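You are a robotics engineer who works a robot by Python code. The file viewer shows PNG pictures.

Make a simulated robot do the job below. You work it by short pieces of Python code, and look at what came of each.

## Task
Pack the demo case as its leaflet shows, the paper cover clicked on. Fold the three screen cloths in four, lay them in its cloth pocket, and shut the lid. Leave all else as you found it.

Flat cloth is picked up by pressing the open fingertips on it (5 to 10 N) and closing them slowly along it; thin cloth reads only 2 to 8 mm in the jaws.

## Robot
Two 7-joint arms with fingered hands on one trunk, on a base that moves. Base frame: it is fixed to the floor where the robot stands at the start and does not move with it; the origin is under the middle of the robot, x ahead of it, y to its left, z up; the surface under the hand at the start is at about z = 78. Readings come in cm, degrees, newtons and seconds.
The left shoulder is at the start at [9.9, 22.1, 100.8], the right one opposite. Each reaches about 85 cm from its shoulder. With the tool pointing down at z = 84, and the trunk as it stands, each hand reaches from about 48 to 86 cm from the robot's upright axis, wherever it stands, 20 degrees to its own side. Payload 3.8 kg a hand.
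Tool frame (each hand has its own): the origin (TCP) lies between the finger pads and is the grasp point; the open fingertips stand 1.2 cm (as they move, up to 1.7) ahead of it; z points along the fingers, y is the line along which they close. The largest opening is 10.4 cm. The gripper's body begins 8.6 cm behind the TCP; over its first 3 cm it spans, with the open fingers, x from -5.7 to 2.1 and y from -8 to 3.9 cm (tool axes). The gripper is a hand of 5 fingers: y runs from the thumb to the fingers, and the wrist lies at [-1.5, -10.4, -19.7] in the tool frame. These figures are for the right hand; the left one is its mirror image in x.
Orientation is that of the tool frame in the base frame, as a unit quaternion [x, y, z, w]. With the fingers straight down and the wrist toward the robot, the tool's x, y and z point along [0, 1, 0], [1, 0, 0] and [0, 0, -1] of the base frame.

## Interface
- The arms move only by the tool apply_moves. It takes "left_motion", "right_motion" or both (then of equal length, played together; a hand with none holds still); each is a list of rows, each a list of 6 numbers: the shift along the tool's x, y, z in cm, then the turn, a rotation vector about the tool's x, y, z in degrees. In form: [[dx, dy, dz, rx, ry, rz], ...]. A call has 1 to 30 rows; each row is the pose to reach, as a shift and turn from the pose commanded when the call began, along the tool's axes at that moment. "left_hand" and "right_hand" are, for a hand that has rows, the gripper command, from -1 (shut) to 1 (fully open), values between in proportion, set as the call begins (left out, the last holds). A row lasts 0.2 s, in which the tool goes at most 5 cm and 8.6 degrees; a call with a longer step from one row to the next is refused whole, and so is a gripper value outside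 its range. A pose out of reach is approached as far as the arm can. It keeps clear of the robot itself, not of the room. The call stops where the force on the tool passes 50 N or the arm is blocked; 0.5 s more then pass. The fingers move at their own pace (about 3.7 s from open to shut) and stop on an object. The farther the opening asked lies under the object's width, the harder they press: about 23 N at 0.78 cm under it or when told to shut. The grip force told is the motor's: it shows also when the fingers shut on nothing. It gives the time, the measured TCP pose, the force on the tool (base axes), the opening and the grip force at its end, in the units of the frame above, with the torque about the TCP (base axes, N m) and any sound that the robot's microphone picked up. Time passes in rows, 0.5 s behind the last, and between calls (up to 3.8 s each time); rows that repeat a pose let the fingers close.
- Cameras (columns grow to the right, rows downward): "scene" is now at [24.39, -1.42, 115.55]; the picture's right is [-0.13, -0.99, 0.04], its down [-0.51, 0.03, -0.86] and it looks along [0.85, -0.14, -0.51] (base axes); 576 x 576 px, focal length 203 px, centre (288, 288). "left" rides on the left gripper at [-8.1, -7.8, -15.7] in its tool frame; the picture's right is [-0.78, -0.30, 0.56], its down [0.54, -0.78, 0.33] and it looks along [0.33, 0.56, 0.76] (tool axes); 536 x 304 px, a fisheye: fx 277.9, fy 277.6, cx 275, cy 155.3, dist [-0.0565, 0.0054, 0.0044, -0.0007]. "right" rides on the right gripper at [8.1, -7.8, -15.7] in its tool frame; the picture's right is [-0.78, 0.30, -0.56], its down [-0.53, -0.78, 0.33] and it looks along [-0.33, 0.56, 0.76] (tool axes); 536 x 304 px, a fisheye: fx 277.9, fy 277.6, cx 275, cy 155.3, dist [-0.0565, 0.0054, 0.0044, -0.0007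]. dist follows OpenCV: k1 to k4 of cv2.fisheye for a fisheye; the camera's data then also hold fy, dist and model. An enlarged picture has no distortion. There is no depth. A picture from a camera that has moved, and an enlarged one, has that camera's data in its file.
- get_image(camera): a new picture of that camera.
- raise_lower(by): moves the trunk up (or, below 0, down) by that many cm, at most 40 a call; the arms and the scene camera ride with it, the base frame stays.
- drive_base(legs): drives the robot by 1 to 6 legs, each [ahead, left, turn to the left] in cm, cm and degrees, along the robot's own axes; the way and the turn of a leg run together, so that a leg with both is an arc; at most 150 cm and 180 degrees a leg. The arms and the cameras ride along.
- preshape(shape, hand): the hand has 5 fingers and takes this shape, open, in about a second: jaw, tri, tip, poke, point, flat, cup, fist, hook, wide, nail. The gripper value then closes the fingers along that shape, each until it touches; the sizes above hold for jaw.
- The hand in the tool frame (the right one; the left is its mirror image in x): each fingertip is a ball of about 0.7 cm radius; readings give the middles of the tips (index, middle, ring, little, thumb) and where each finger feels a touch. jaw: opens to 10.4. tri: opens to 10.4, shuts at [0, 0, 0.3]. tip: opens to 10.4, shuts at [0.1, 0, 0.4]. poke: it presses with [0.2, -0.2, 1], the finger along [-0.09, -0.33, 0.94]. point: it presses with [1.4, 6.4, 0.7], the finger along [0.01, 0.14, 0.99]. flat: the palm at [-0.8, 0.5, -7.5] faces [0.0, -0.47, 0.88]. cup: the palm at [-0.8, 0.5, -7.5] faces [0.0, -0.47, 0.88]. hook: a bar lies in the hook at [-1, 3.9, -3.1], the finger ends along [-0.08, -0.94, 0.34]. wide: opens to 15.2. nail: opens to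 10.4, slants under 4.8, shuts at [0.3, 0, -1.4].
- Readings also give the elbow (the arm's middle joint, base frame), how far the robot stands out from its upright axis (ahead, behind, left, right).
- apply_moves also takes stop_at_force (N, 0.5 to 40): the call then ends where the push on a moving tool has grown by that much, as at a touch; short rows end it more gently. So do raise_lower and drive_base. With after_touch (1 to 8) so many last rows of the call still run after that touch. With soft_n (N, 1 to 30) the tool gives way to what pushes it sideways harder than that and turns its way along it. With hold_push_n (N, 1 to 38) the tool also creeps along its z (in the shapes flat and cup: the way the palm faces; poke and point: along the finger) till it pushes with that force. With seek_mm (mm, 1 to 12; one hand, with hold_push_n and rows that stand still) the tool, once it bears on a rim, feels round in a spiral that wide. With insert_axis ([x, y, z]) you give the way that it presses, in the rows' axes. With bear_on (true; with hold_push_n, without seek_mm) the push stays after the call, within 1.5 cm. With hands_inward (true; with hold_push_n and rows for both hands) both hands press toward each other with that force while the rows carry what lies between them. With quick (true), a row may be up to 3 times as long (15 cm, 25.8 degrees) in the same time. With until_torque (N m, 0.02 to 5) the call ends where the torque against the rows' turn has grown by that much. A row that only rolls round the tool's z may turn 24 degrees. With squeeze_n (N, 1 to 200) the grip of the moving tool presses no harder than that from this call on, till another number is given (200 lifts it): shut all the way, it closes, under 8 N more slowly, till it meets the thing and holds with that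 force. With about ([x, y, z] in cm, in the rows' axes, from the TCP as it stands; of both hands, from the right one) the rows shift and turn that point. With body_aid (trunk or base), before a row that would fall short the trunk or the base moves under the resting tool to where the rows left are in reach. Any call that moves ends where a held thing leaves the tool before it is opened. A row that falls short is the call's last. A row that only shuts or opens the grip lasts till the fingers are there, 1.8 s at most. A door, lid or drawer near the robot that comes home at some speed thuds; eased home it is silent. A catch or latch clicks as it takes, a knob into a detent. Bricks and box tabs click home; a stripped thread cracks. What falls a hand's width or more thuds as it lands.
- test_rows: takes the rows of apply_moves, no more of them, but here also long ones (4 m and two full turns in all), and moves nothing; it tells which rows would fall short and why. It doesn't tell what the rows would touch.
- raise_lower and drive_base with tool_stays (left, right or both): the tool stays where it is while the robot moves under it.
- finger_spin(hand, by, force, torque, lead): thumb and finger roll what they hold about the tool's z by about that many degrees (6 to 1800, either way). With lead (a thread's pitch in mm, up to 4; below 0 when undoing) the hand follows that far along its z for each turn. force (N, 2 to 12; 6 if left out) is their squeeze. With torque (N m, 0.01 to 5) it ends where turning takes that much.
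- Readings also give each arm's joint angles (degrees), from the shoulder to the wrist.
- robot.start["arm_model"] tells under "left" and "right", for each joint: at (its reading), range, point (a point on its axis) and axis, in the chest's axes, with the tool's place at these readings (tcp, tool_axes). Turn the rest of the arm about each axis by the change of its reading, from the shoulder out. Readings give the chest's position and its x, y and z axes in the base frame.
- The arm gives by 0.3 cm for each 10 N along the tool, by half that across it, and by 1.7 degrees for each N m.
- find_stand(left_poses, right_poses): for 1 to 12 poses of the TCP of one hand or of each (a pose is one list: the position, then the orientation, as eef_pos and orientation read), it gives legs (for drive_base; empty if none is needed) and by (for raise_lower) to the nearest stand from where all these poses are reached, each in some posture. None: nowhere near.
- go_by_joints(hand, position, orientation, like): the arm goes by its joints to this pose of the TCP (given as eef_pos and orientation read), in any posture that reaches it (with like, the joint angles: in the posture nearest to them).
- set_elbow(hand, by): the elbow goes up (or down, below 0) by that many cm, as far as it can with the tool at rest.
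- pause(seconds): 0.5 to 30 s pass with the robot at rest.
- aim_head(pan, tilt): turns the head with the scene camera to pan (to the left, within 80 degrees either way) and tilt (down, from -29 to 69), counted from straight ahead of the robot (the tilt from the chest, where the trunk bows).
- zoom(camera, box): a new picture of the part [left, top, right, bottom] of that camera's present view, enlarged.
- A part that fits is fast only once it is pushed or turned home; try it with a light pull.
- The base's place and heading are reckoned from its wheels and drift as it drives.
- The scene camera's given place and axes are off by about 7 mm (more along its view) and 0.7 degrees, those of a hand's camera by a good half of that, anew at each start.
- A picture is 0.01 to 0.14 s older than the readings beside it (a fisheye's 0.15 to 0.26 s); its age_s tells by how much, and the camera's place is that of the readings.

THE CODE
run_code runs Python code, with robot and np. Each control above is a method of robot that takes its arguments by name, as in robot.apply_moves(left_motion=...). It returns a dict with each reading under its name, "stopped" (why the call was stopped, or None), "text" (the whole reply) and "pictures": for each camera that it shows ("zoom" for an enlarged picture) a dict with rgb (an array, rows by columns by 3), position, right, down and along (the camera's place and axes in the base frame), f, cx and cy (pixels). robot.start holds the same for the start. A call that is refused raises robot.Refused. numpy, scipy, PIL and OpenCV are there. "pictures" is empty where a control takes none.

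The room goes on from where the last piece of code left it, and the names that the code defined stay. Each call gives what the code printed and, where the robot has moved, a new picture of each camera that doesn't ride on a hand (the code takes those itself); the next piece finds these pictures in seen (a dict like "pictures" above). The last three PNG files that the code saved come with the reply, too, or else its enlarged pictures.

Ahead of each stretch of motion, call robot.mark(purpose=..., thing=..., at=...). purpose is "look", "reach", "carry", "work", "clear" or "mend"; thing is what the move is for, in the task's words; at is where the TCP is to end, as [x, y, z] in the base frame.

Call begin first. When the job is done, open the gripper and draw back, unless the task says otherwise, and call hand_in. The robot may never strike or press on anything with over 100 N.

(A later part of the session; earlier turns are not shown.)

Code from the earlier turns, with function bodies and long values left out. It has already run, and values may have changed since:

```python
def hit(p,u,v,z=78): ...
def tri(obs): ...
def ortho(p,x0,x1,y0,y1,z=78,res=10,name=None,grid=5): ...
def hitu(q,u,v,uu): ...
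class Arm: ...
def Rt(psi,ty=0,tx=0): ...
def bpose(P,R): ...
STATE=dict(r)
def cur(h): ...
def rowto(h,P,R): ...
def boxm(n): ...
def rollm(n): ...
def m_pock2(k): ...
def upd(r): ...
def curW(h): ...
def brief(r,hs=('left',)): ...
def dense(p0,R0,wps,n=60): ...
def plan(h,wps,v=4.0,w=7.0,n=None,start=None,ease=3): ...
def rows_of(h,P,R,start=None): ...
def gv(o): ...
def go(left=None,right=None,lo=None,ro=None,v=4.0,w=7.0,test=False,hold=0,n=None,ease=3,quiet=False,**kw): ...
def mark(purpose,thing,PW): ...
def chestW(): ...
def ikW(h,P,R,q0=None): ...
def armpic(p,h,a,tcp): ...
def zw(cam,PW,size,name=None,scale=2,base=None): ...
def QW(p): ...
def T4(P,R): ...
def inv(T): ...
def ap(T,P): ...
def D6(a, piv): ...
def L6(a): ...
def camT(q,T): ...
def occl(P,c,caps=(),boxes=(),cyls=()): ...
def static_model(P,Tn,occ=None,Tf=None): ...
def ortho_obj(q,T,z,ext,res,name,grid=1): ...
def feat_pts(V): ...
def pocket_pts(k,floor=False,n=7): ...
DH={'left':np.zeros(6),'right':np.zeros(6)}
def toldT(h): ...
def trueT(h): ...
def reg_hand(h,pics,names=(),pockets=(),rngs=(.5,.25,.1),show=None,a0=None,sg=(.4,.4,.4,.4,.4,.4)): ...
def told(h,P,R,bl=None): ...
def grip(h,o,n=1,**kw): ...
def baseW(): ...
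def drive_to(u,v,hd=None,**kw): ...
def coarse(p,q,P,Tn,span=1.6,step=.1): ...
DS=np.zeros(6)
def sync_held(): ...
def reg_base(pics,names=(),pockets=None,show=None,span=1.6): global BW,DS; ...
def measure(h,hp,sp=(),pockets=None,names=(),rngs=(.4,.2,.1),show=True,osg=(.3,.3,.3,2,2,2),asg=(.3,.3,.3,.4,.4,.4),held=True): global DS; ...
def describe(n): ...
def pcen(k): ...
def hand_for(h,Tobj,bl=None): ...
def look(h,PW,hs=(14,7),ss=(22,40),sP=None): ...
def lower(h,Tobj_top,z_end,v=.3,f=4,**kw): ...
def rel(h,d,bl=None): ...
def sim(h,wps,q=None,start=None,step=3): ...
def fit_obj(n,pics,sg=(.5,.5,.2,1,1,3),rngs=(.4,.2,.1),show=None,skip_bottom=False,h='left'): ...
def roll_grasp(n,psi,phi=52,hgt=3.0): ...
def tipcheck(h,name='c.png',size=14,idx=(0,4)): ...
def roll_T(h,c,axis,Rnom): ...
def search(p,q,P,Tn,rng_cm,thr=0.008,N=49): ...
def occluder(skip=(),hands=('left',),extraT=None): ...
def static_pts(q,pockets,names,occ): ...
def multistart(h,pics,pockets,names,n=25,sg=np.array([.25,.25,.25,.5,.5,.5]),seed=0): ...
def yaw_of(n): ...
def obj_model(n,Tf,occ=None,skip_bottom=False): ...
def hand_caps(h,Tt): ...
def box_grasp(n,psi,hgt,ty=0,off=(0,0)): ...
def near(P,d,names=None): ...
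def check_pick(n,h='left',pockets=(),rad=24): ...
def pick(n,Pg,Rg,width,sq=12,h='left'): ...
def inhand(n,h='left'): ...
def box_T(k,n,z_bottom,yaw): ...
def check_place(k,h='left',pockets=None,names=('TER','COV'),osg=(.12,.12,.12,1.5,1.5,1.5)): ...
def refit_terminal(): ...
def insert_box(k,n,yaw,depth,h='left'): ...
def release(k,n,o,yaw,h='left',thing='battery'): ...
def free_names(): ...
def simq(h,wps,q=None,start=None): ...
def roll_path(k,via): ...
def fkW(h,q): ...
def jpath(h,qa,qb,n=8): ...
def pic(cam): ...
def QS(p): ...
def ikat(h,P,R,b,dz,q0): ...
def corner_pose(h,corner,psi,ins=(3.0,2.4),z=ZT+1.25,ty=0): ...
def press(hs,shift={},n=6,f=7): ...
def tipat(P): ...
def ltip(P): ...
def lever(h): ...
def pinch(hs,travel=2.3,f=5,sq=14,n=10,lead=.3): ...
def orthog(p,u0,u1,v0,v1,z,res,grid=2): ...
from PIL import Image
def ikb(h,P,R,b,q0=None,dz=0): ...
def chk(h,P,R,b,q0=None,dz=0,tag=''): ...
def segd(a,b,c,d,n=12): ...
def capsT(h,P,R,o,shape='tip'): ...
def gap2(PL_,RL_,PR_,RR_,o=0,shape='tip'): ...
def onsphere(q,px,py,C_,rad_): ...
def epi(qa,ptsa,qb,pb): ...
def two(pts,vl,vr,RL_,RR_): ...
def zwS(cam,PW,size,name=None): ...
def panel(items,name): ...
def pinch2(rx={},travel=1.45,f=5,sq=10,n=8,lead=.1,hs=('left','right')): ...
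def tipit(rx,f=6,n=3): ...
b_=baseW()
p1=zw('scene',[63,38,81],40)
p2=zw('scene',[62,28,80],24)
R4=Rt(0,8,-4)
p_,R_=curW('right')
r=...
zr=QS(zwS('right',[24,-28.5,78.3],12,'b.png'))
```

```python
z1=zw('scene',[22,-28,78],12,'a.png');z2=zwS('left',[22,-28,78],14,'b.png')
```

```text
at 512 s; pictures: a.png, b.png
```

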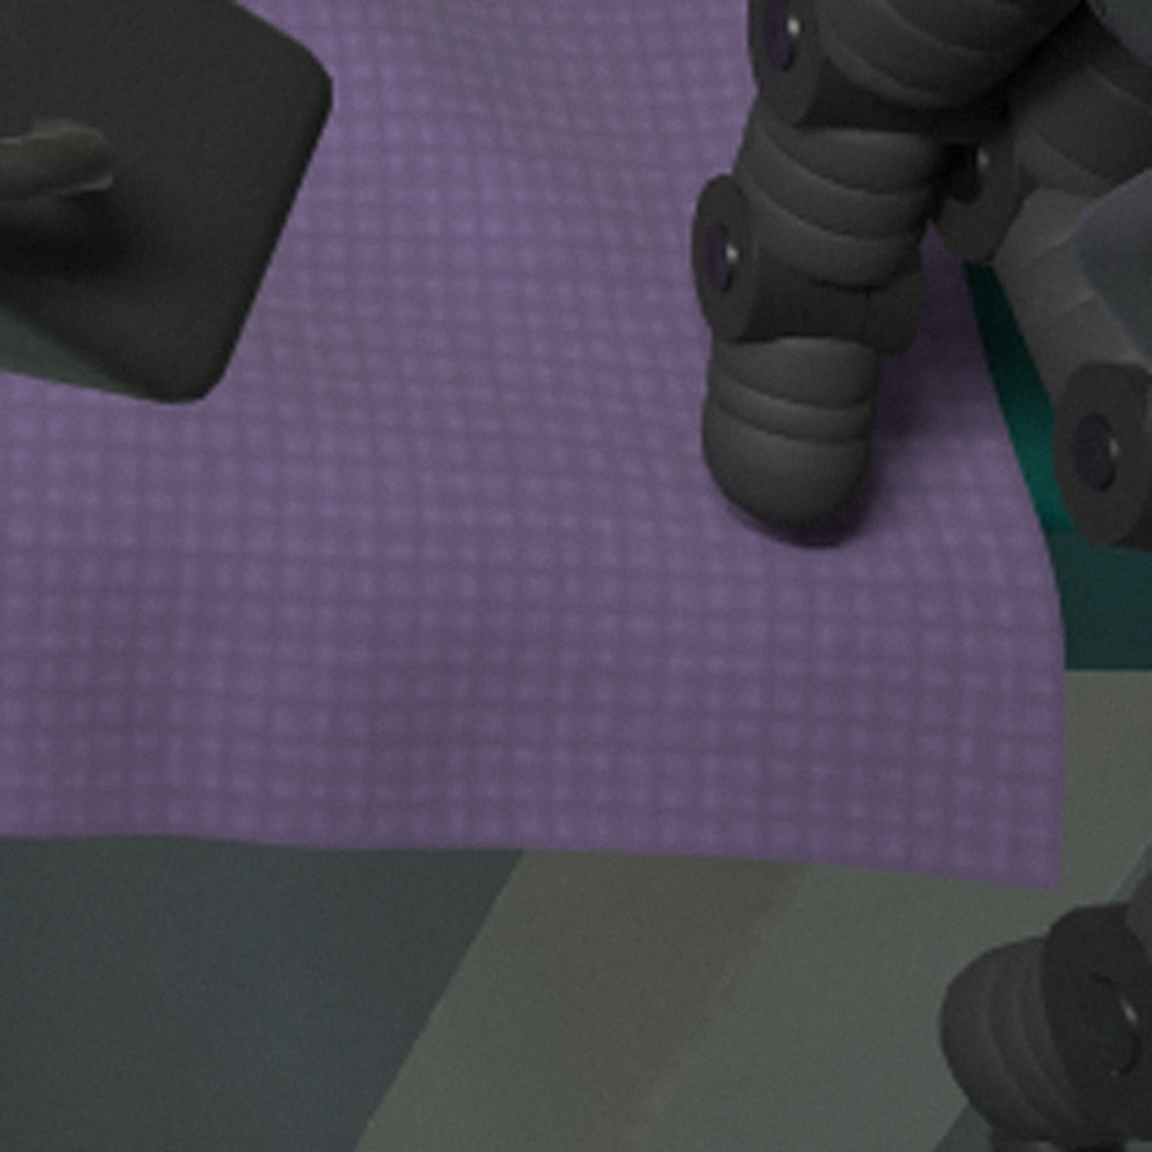

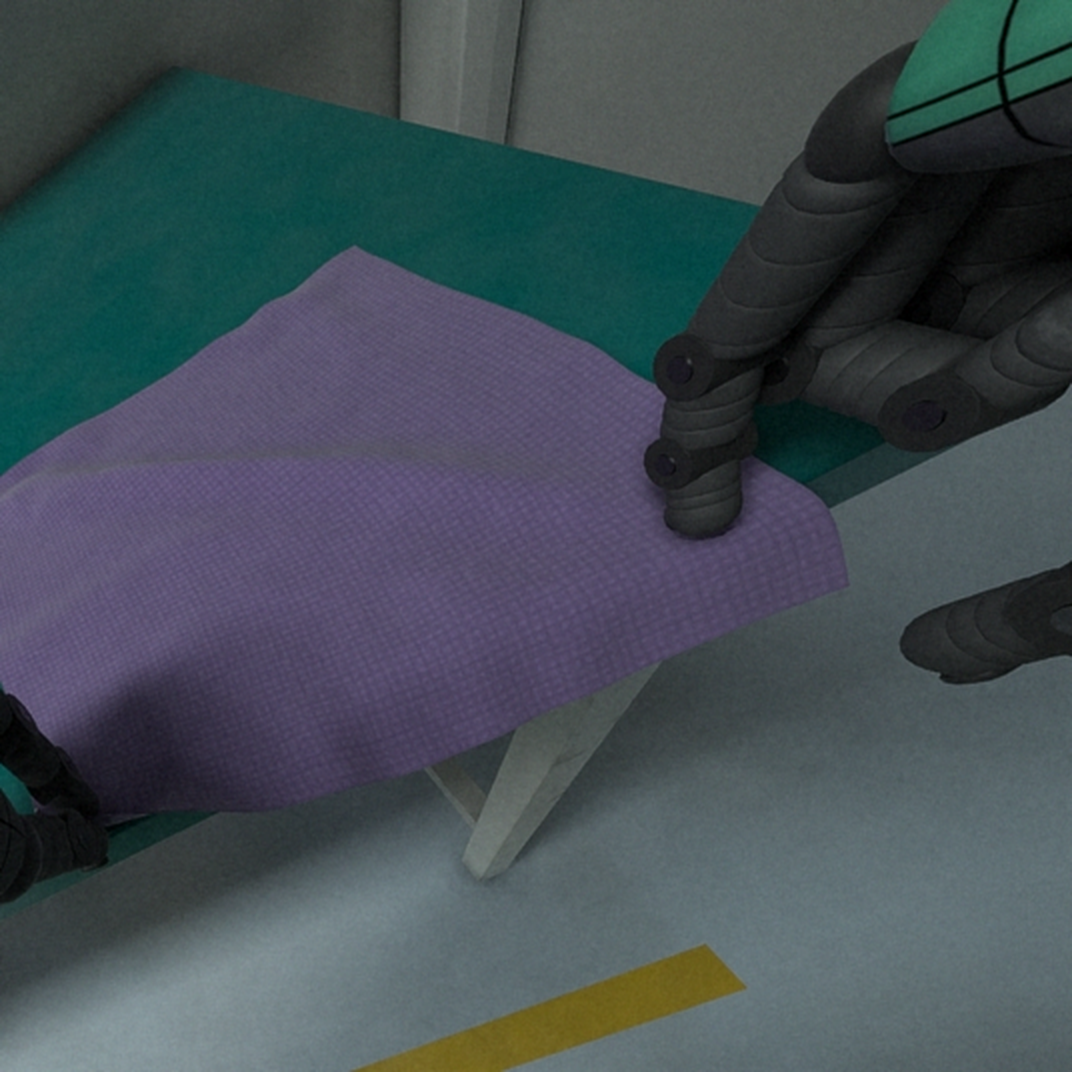

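```python
print(tri([(QS(z1),1058/2,889/2),(QS(z2),849/2,586/2),(zr,567/2,731/2)]))
print(tri([(QS(z2),849/2,586/2),(zr,567/2,731/2)]))
print('table edge',hit(QS(z1),1060/2,532/2,78.07),hit(QS(z2),850/2,466/2,78.07))
def fpose(F,psi,ty,tx,o):
    R=Rt(psi,ty,tx);return np.array(F,float)-R@np.array([0,o/2+.78,.41]),R
for tx in(35,45,55):
    P_,R_=fpose([23.3,-29.6,79.2],0,8,tx,4.2);q=chk('right',P_,R_,baseW());print('   thumb',P_+R_@[0,-2.9,.3])
    go(right=[told('right',P_,R_)],test=True)
```

```text
(array([ 20.87, -31.69,  76.18]), [0.18442757005268498, 0.07237852064856982, 0.1664947790940096])
(array([ 20.94, -32.02,  75.76]), [0.031748915241677576, 0.03174891524167815])
table edge [ 23.28 -31.81  78.07] [ 23.1  -32.78  78.07]
 r [ 20.7 -29.4  77.9] [  2.  74. -51. 123. -55. -50. 126.] err 0.01 m 21 elb [-16. -53. 107.] wr [  1. -32.  88.] d 35
   thumb [ 18.5  -29.15  76.01]
8 rows: every row is in reach
right 
 r [ 21.  -29.4  77.5] [ -1.  68. -52. 117. -71. -56. 134.] err 0.02 m 27 elb [-17. -52. 104.] wr [ -0. -32.  84.] d 38
   thumb [ 19.14 -29.04  75.23]
9 rows: every row is in reach
right 
 r [ 21.3 -29.3  77.1] [  1.  62. -56. 108. -84. -63. 141.] err 0.00 m 31 elb [-17. -50. 101.] wr [ -1. -31.  80.] d 41
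   thumb [ 19.89 -28.95  74.57]
11 rows: every row is in reach
right
at 512 s; pictures: scene
```

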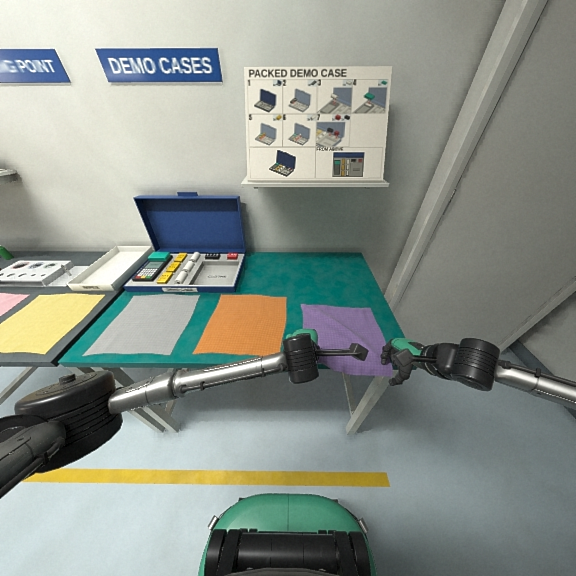

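```python
def tpose(h,Th,R,o,bl=None): return told(h,np.array(Th,float)-R@np.array([0,-(o/2+.8),.3]),R,bl)
R47=Rt(0,8,47)
P1,R1=fpose([23.3,-29.7,79.7],0,8,20,4.2)
wr=[rel('right',[0,0,.7],.3),told('right',P1,R1,1),tpose('right',[19.3,-29.4,75.35],R47,4.2,.6),tpose('right',[21.65,-29.5,75.1],R47,4.2,.6),tpose('right',[21.65,-29.7,77.8],R47,4.2)]
PL=go(right=wr,v=1.2,w=7,test=True,ease=2)
for p_,R_ in zip(*PL['right']): print((p_+DH['right'][:3]+R_@[0,2.85,.41]).round(1),(p_+DH['right'][:3]+R_@[0,-2.9,.3]).round(1))
```

```text
13 rows: every row is in reach
right 
[ 23.8 -29.5  79.5] [ 18.  -29.6  80. ]
[ 23.7 -29.6  79.7] [ 17.9 -29.5  79.5]
[ 23.5 -29.6  79.7] [ 17.9 -29.5  78.8]
[ 23.4 -29.7  79.7] [ 17.9 -29.5  78.2]
[ 23.4 -29.7  79.7] [ 18.1 -29.4  77.5]
[ 23.4 -29.8  79.6] [ 18.3 -29.4  76.9]
[ 23.4 -29.9  79.6] [ 18.7 -29.4  76.3]
[ 23.4 -29.9  79.5] [ 19.1 -29.4  75.7]
[ 24.2 -30.   79.3] [ 20.1 -29.4  75.3]
[ 25.3 -30.1  79.3] [ 21.3 -29.5  75.2]
[ 25.7 -30.1  80.2] [ 21.6 -29.6  76.1]
[ 25.7 -30.2  81.3] [ 21.6 -29.7  77.2]
[ 25.7 -30.3  81.9] [ 21.6 -29.7  77.8]
at 512 s; pictures: scene
```

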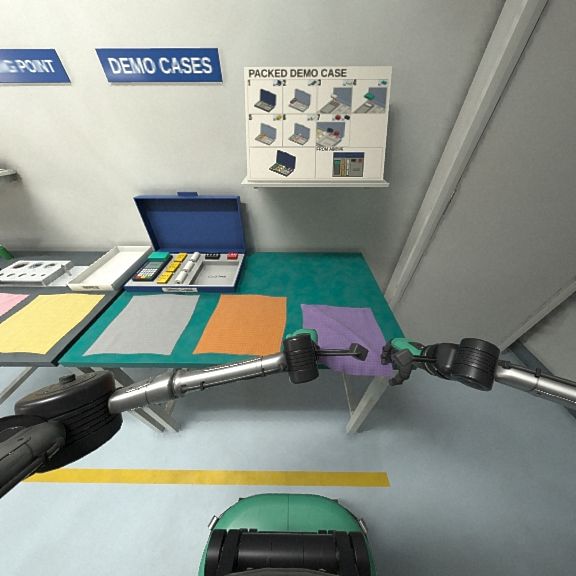

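```python
mark('mend','purple screen cloth',[23.6,-30,79.9])
r=go(right=wr,v=1.0,w=7,ease=2,hold=1)
print(ap(trueT('right'),np.array(STATE['right_fingertips']))[[0,4]])
z2=zwS('left',[22,-28,78],12,'a.png');z3=zwS('right',[22,-29,78.5],9,'b.png')
```

```text
t 516.3 stopped: None []
  right W [ 23.21 -29.98  79.79] F [0.0, 0.2, -0.3] T [0.04, -0.06, 0.02] open 4.08 grip 0.1 elbow [-13.64 -52.64 106.31] q [16.7, 72.7, -68.2, 117.4, -67.0, -59.2, 136.3]
[[ 25.48 -30.24  81.86]
 [ 21.52 -29.69  77.78]]
at 516 s; pictures: scene, a.png, b.png
```

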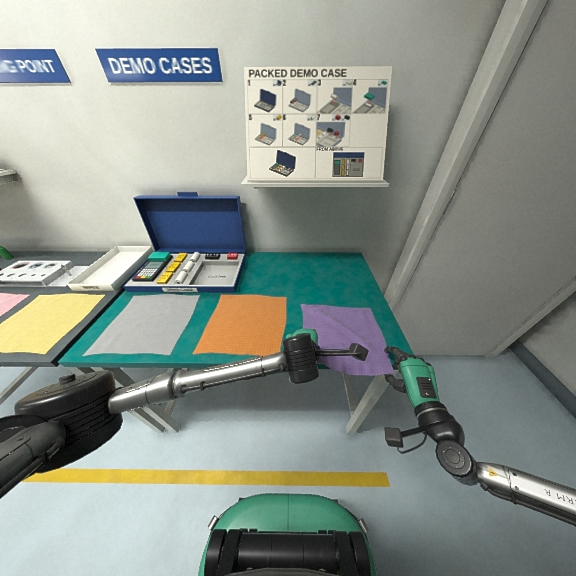

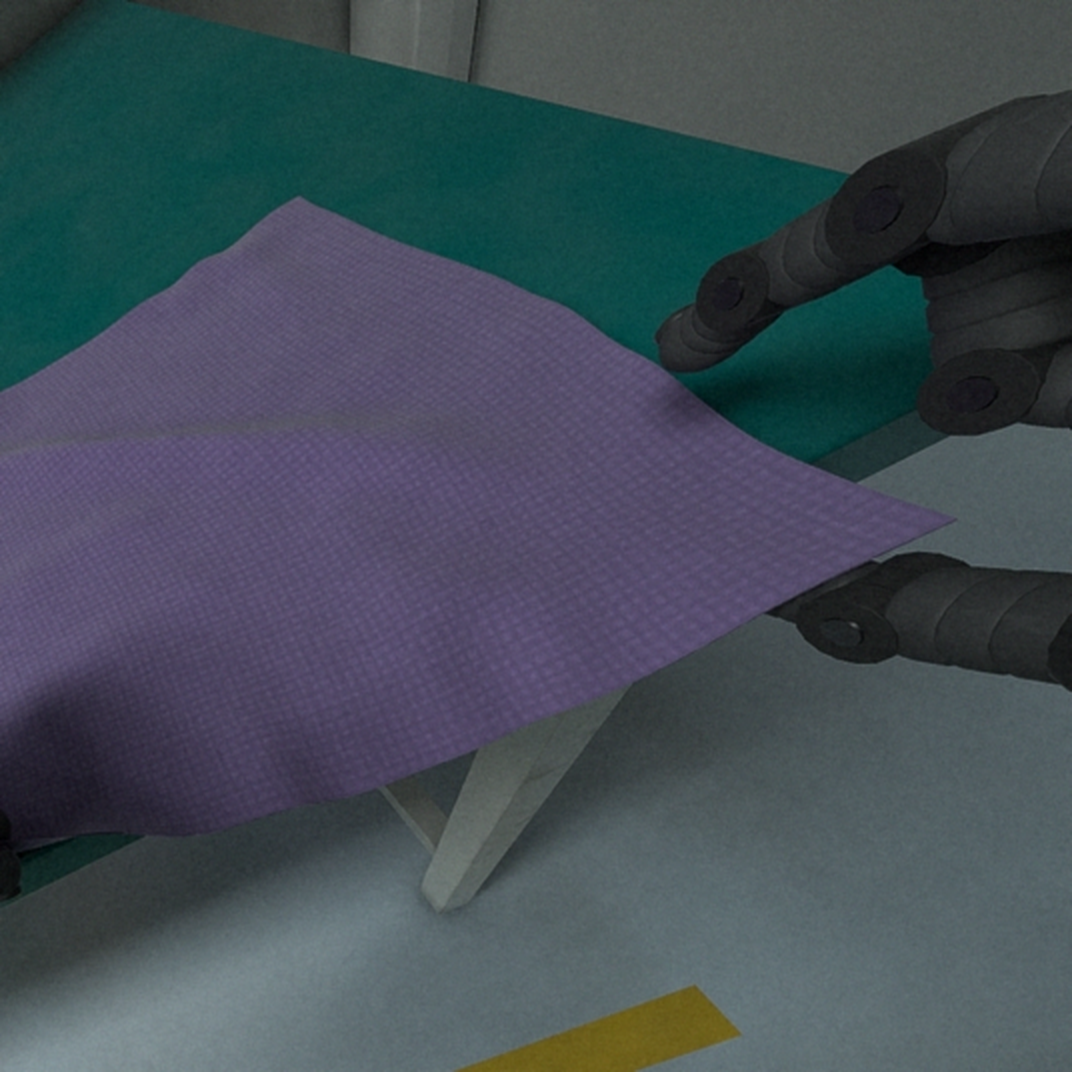

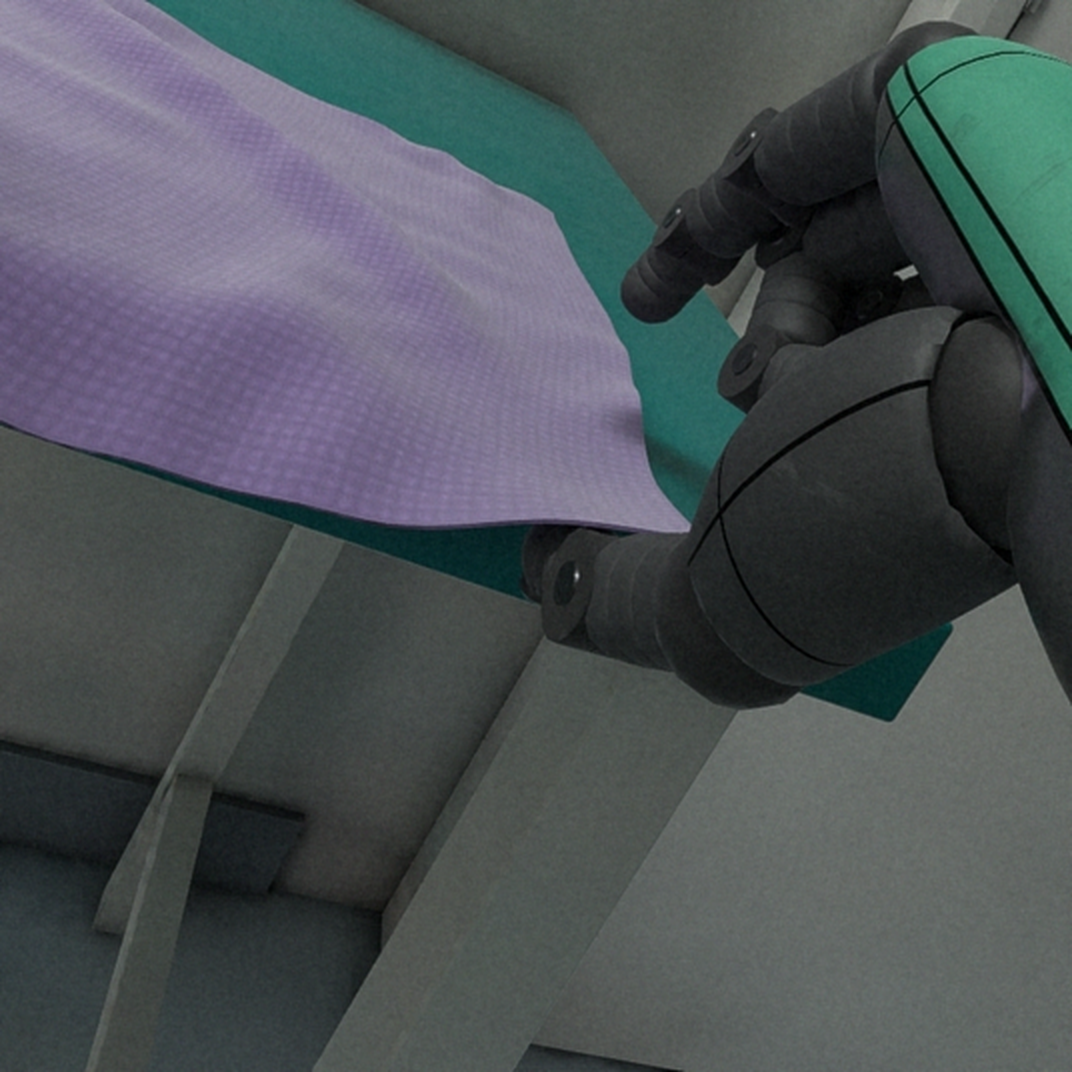

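```python
rows=[[0,-min(1.75,.25*k),0,0,0,0] for k in range(1,9)]
r=upd(robot.apply_moves(right_motion=rows,right_hand=-1,squeeze_n=10));brief(r,('right',))
print(ap(trueT('right'),np.array(STATE['right_fingertips']))[[0,4]],curW('left')[0])
z2=zwS('left',[22,-28,78],12,'a.png');z1=zw('scene',[35,-19,79],44,'b.png');ortho(QS(z1),18,52,-36,-2,78.3,30,'c.png',2)
```

```text
t 518.4 stopped: None []
  right W [ 22.02 -29.79  78.49] F [0.0, 0.1, -0.2] T [0.05, -0.06, 0.03] open 0.0 grip 3.1 elbow [-13.47 -52.59 105.91] q [17.5, 72.0, -71.7, 116.4, -69.0, -61.4, 137.7]
[[ 22.69 -29.58  78.85]
 [ 21.86 -29.64  77.92]] [23.16 -9.63 80.22]
at 519 s; pictures: scene, a.png, b.png, c.png
```

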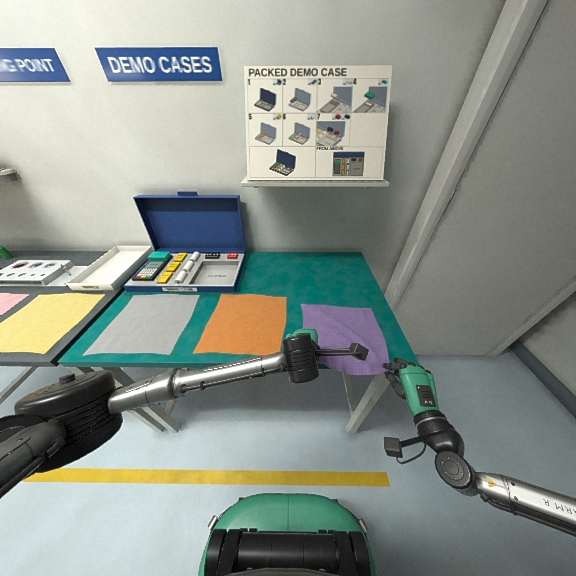

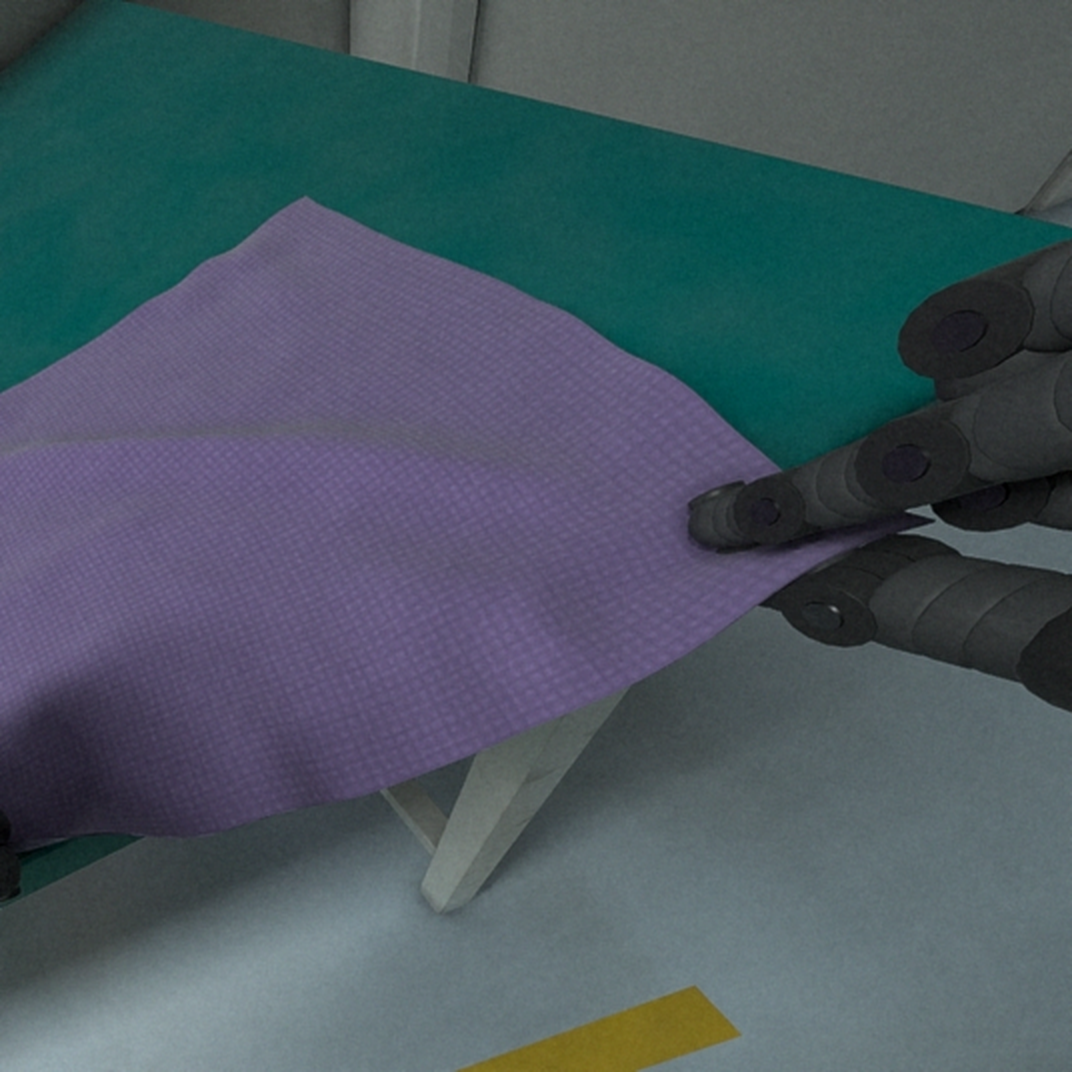

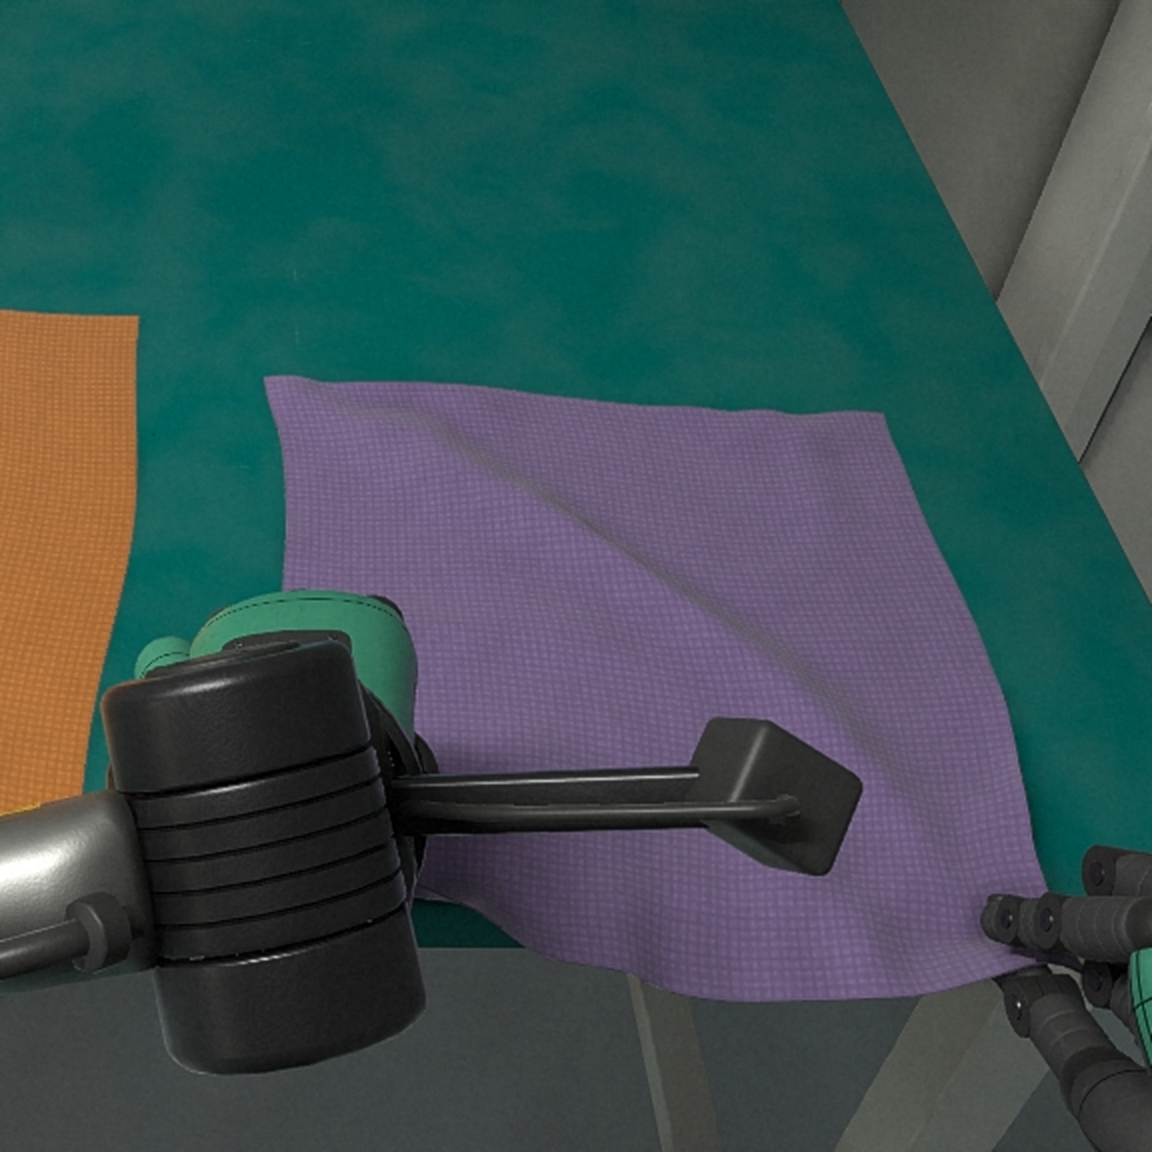

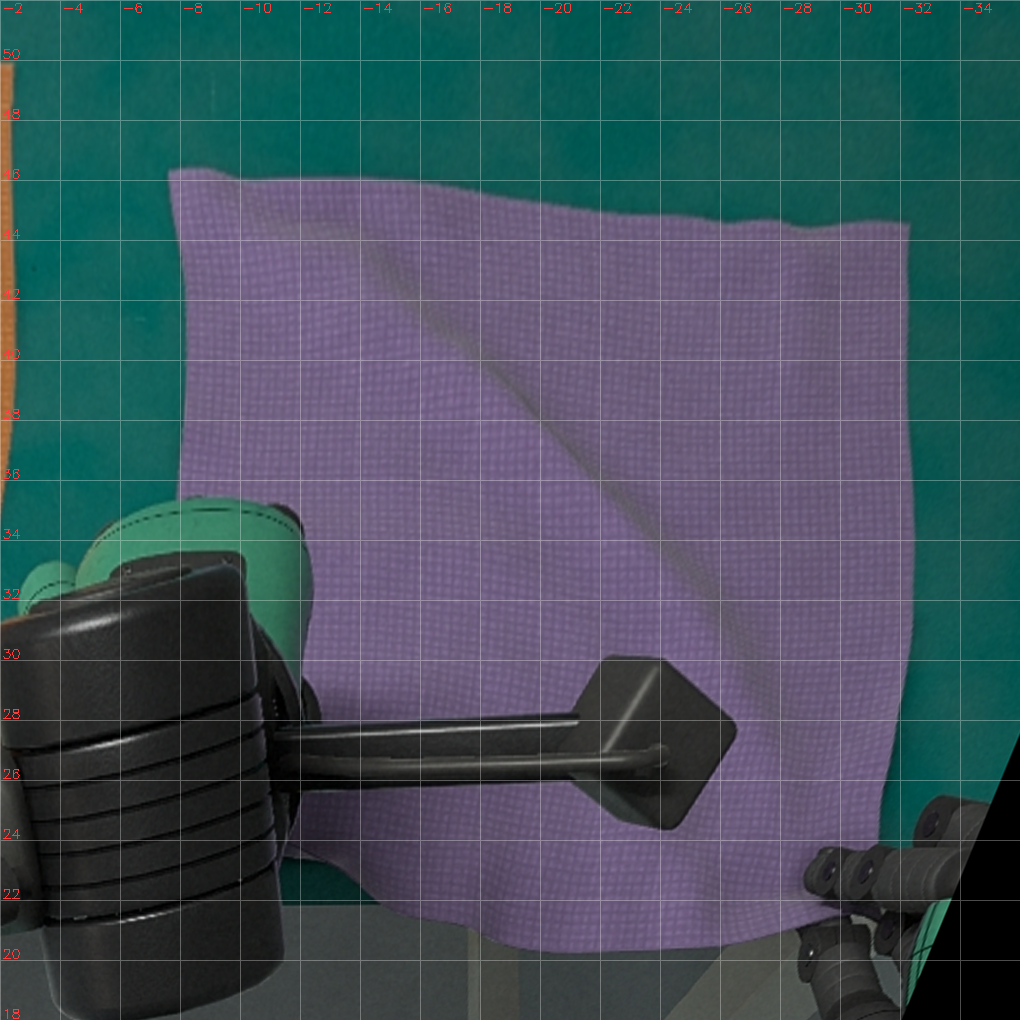

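```python
wl=[told('left',[22.0,-9.6,81.3],Rt(0,-8,8),1),told('left',[24.0,-9.6,85],Rt(0,-8,8),2.5),told('left',[28.3,-9.6,88.1],Rt(0,-8,4),2.5),told('left',[33,-9.6,88.8],Rt(0,-8,0))]
wr=[told('right',[22.1,-29.9,80.6],Rt(0,8,42),1),told('right',[23.8,-30.1,84.8],Rt(0,8,28),2.5),told('right',[27.9,-30.3,87.9],Rt(0,8,13),2.5),told('right',[32.3,-30.3,88.6],Rt(0,8,0))]
PL=go(left=wl,right=wr,v=1.6,w=5,test=True)
print([round(float(x),1) for x in np.linalg.norm(PL['left'][0]-PL['right'][0],axis=1)])
mark('work','purple screen cloth',[33,-9.6,88.8])
r=go(left=wl,right=wr,v=1.6,w=5,hold=1)
z1=zw('scene',[38,-20,81],44,'b.png')
zl=QS(zwS('left',[42,-14,78.3],24));zr=QS(zwS('right',[42,-26,78.3],24));panel([(zl,36,50,-34,-4,78.25,20),(zr,36,50,-34,-4,78.25,20)],'a.png')
Image.fromarray(pic('left')['rgb']).resize((1072,608),Image.LANCZOS).save('c.png')
```

```text
12 rows: every row is in reach
left 
[20.2, 20.3, 20.3, 20.4, 20.5, 20.5, 20.6, 20.6, 20.7, 20.7, 20.7, 20.7]
t 521.9 stopped: None []
  left W [32.89 -9.64 88.47] F [-0.5, 0.0, 0.0] T [-0.01, -0.06, 0.02] open 0.0 grip 4.8 elbow [  8.09  23.72 102.4 ] q [63.4, 15.5, -68.0, 93.6, 26.6, -81.4, 70.1]
  right W [ 32.18 -30.31  88.37] F [-0.1, -0.4, 0.0] T [0.08, -0.03, 0.05] open 0.0 grip 10.0 elbow [ -6.11 -51.92 109.7 ] q [53.5, 68.7, -56.6, 110.2, 53.8, -55.1, 46.8]
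at 525 s; pictures: scene, b.png, a.png, c.png
```

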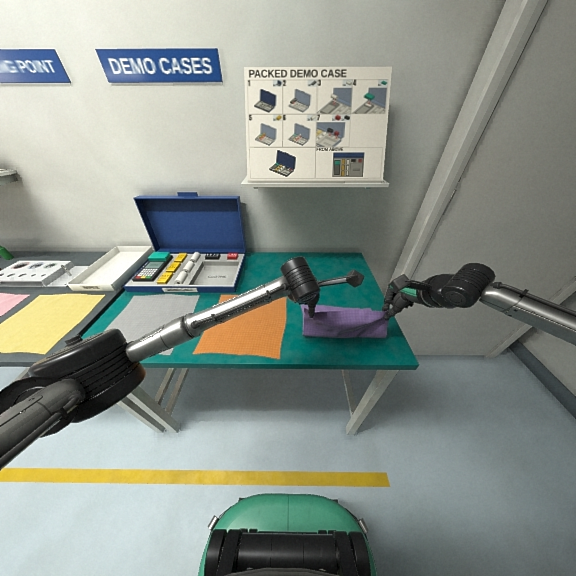

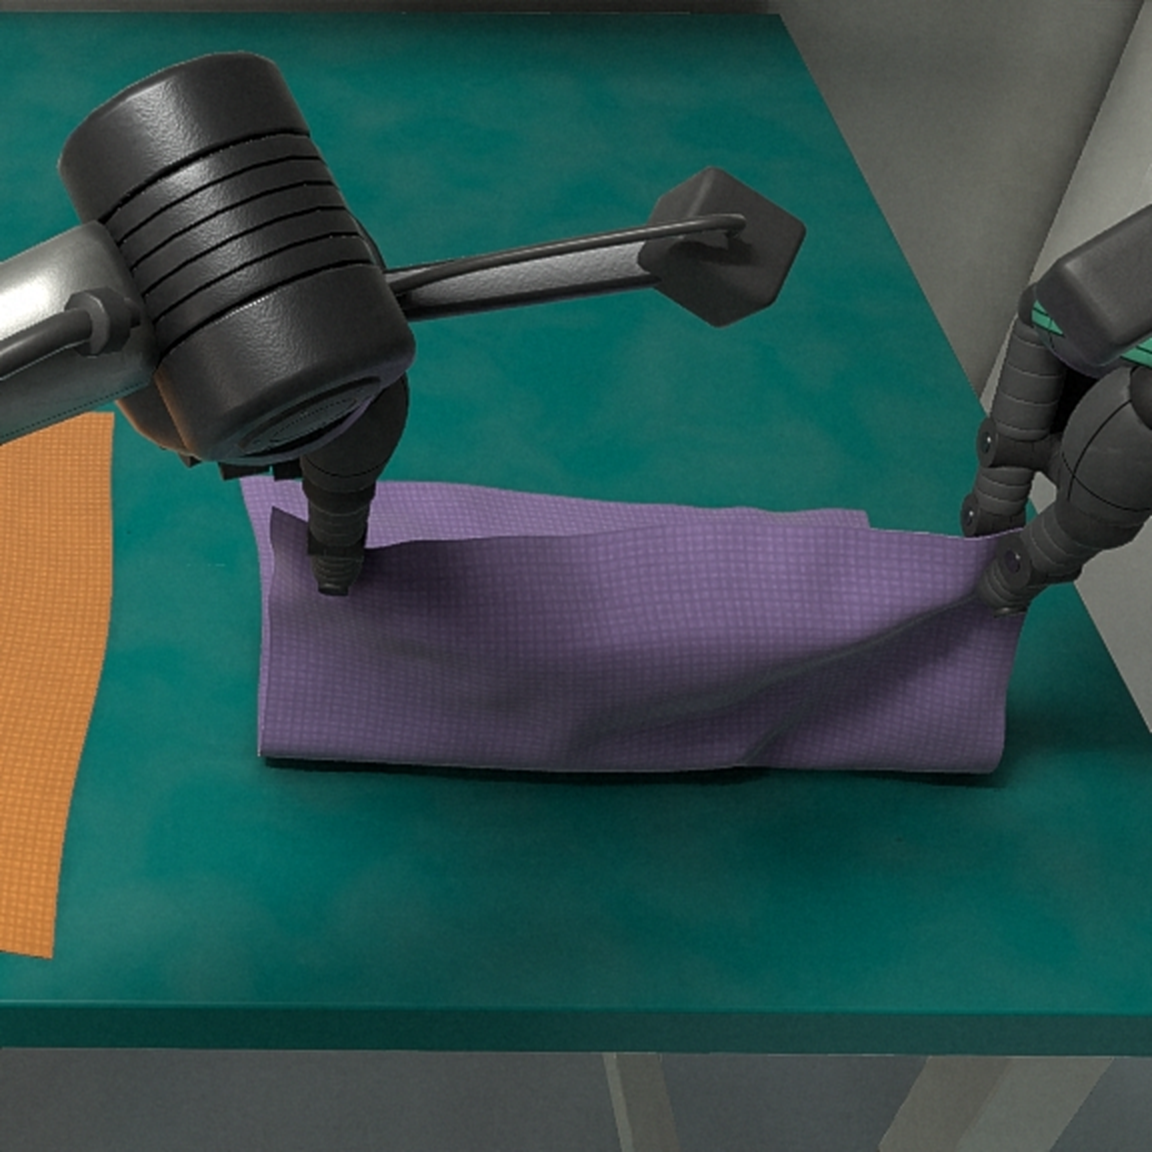

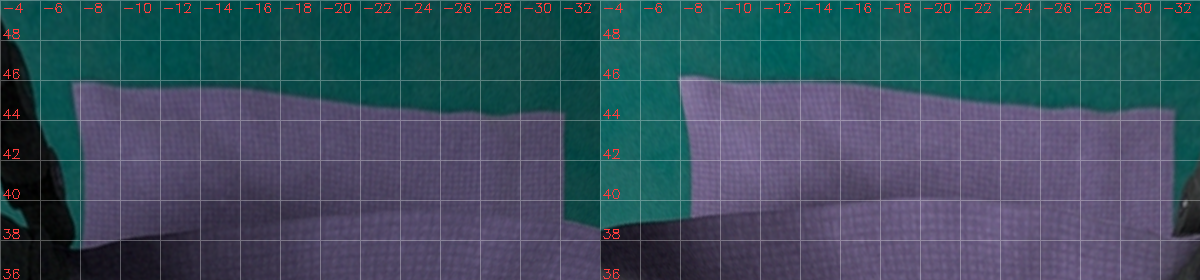

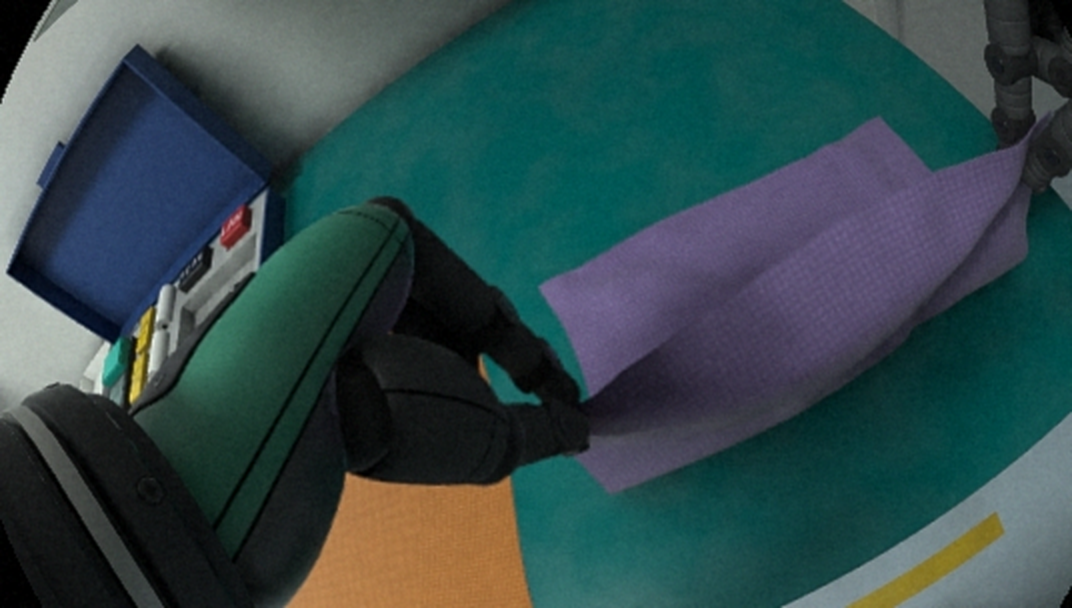

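```python
RL_,RR_=Rt(-3,-8,0),Rt(-3,8,0)
wl=[told('left',[38.3,-9.65,87.3],RL_,2.5),told('left',[42.2,-9.7,83.6],RL_,2),told('left',[43.5,-9.7,80.1],RL_)]
wr=[told('right',[37.0,-30.4,87.0],RR_,2.5),told('right',[40.5,-30.5,83.4],RR_,2),told('right',[41.7,-30.55,80.1],RR_)]
mark('work','purple screen cloth',[43.5,-9.7,80.1])
r=go(left=wl,right=wr,v=1.5)
mark('clear','purple screen cloth',[40,-4,89])
r=upd(robot.apply_moves(left_motion=[[0]*6]*3,right_motion=[[0]*6]*3,left_hand=gv(3.2),right_hand=gv(3.2)))
wl=[rel('left',[0,0,4],2),told('left',[40,-3,89],Rt(-20,-8))];wr=[rel('right',[0,0,4],2),told('right',[37,-30,89],Rt(6,8))]
r=go(left=wl,right=wr,v=3,hold=2)
z1=zw('scene',[38,-20,79],40,'a.png');ortho(QS(z1),28,50,-36,-4,78.4,34,'b.png',2);zl=QS(zwS('left',[38,-16,78.3],24,'c.png'))
```

```text
t 528.1 stopped: None []
  left W [43.39 -9.76 79.79] F [-0.3, 0.1, 0.2] T [-0.03, -0.02, 0.0] open 0.0 grip 4.6 elbow [  9.04  16.99 103.1 ] q [65.7, 2.3, -68.7, 53.7, 29.7, -55.9, 55.0]
  right W [ 41.56 -30.5   79.82] F [-0.4, 0.3, 2.2] T [0.03, 0.0, 0.03] open 0.0 grip 10.3 elbow [  0.67 -45.77 104.7 ] q [56.8, 48.4, -61.3, 79.1, 50.8, -47.2, 38.1]
t 531.5 stopped: None [('left_mean force', [-0.51, -0.06, 0.03]), ('right_mean force', [0.04, 0.03, -0.05])]
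  left W [39.89 -2.99 88.62] F [-0.3, 0.0, -0.1] T [-0.01, -0.05, 0.02] open 3.38 grip 0.1 elbow [  8.21  27.75 104.59] q [66.8, 23.4, -63.2, 81.6, 47.4, -62.6, 34.9]
  right W [ 36.87 -30.    88.68] F [0.2, 0.0, -0.3] T [0.01, 0.01, 0.03] open 3.12 grip 0.0 elbow [ -2.7  -49.79 108.3 ] q [58.4, 60.5, -56.9, 97.3, 61.0, -54.8, 31.3]
at 532 s; pictures: scene, a.png, b.png, c.png
```

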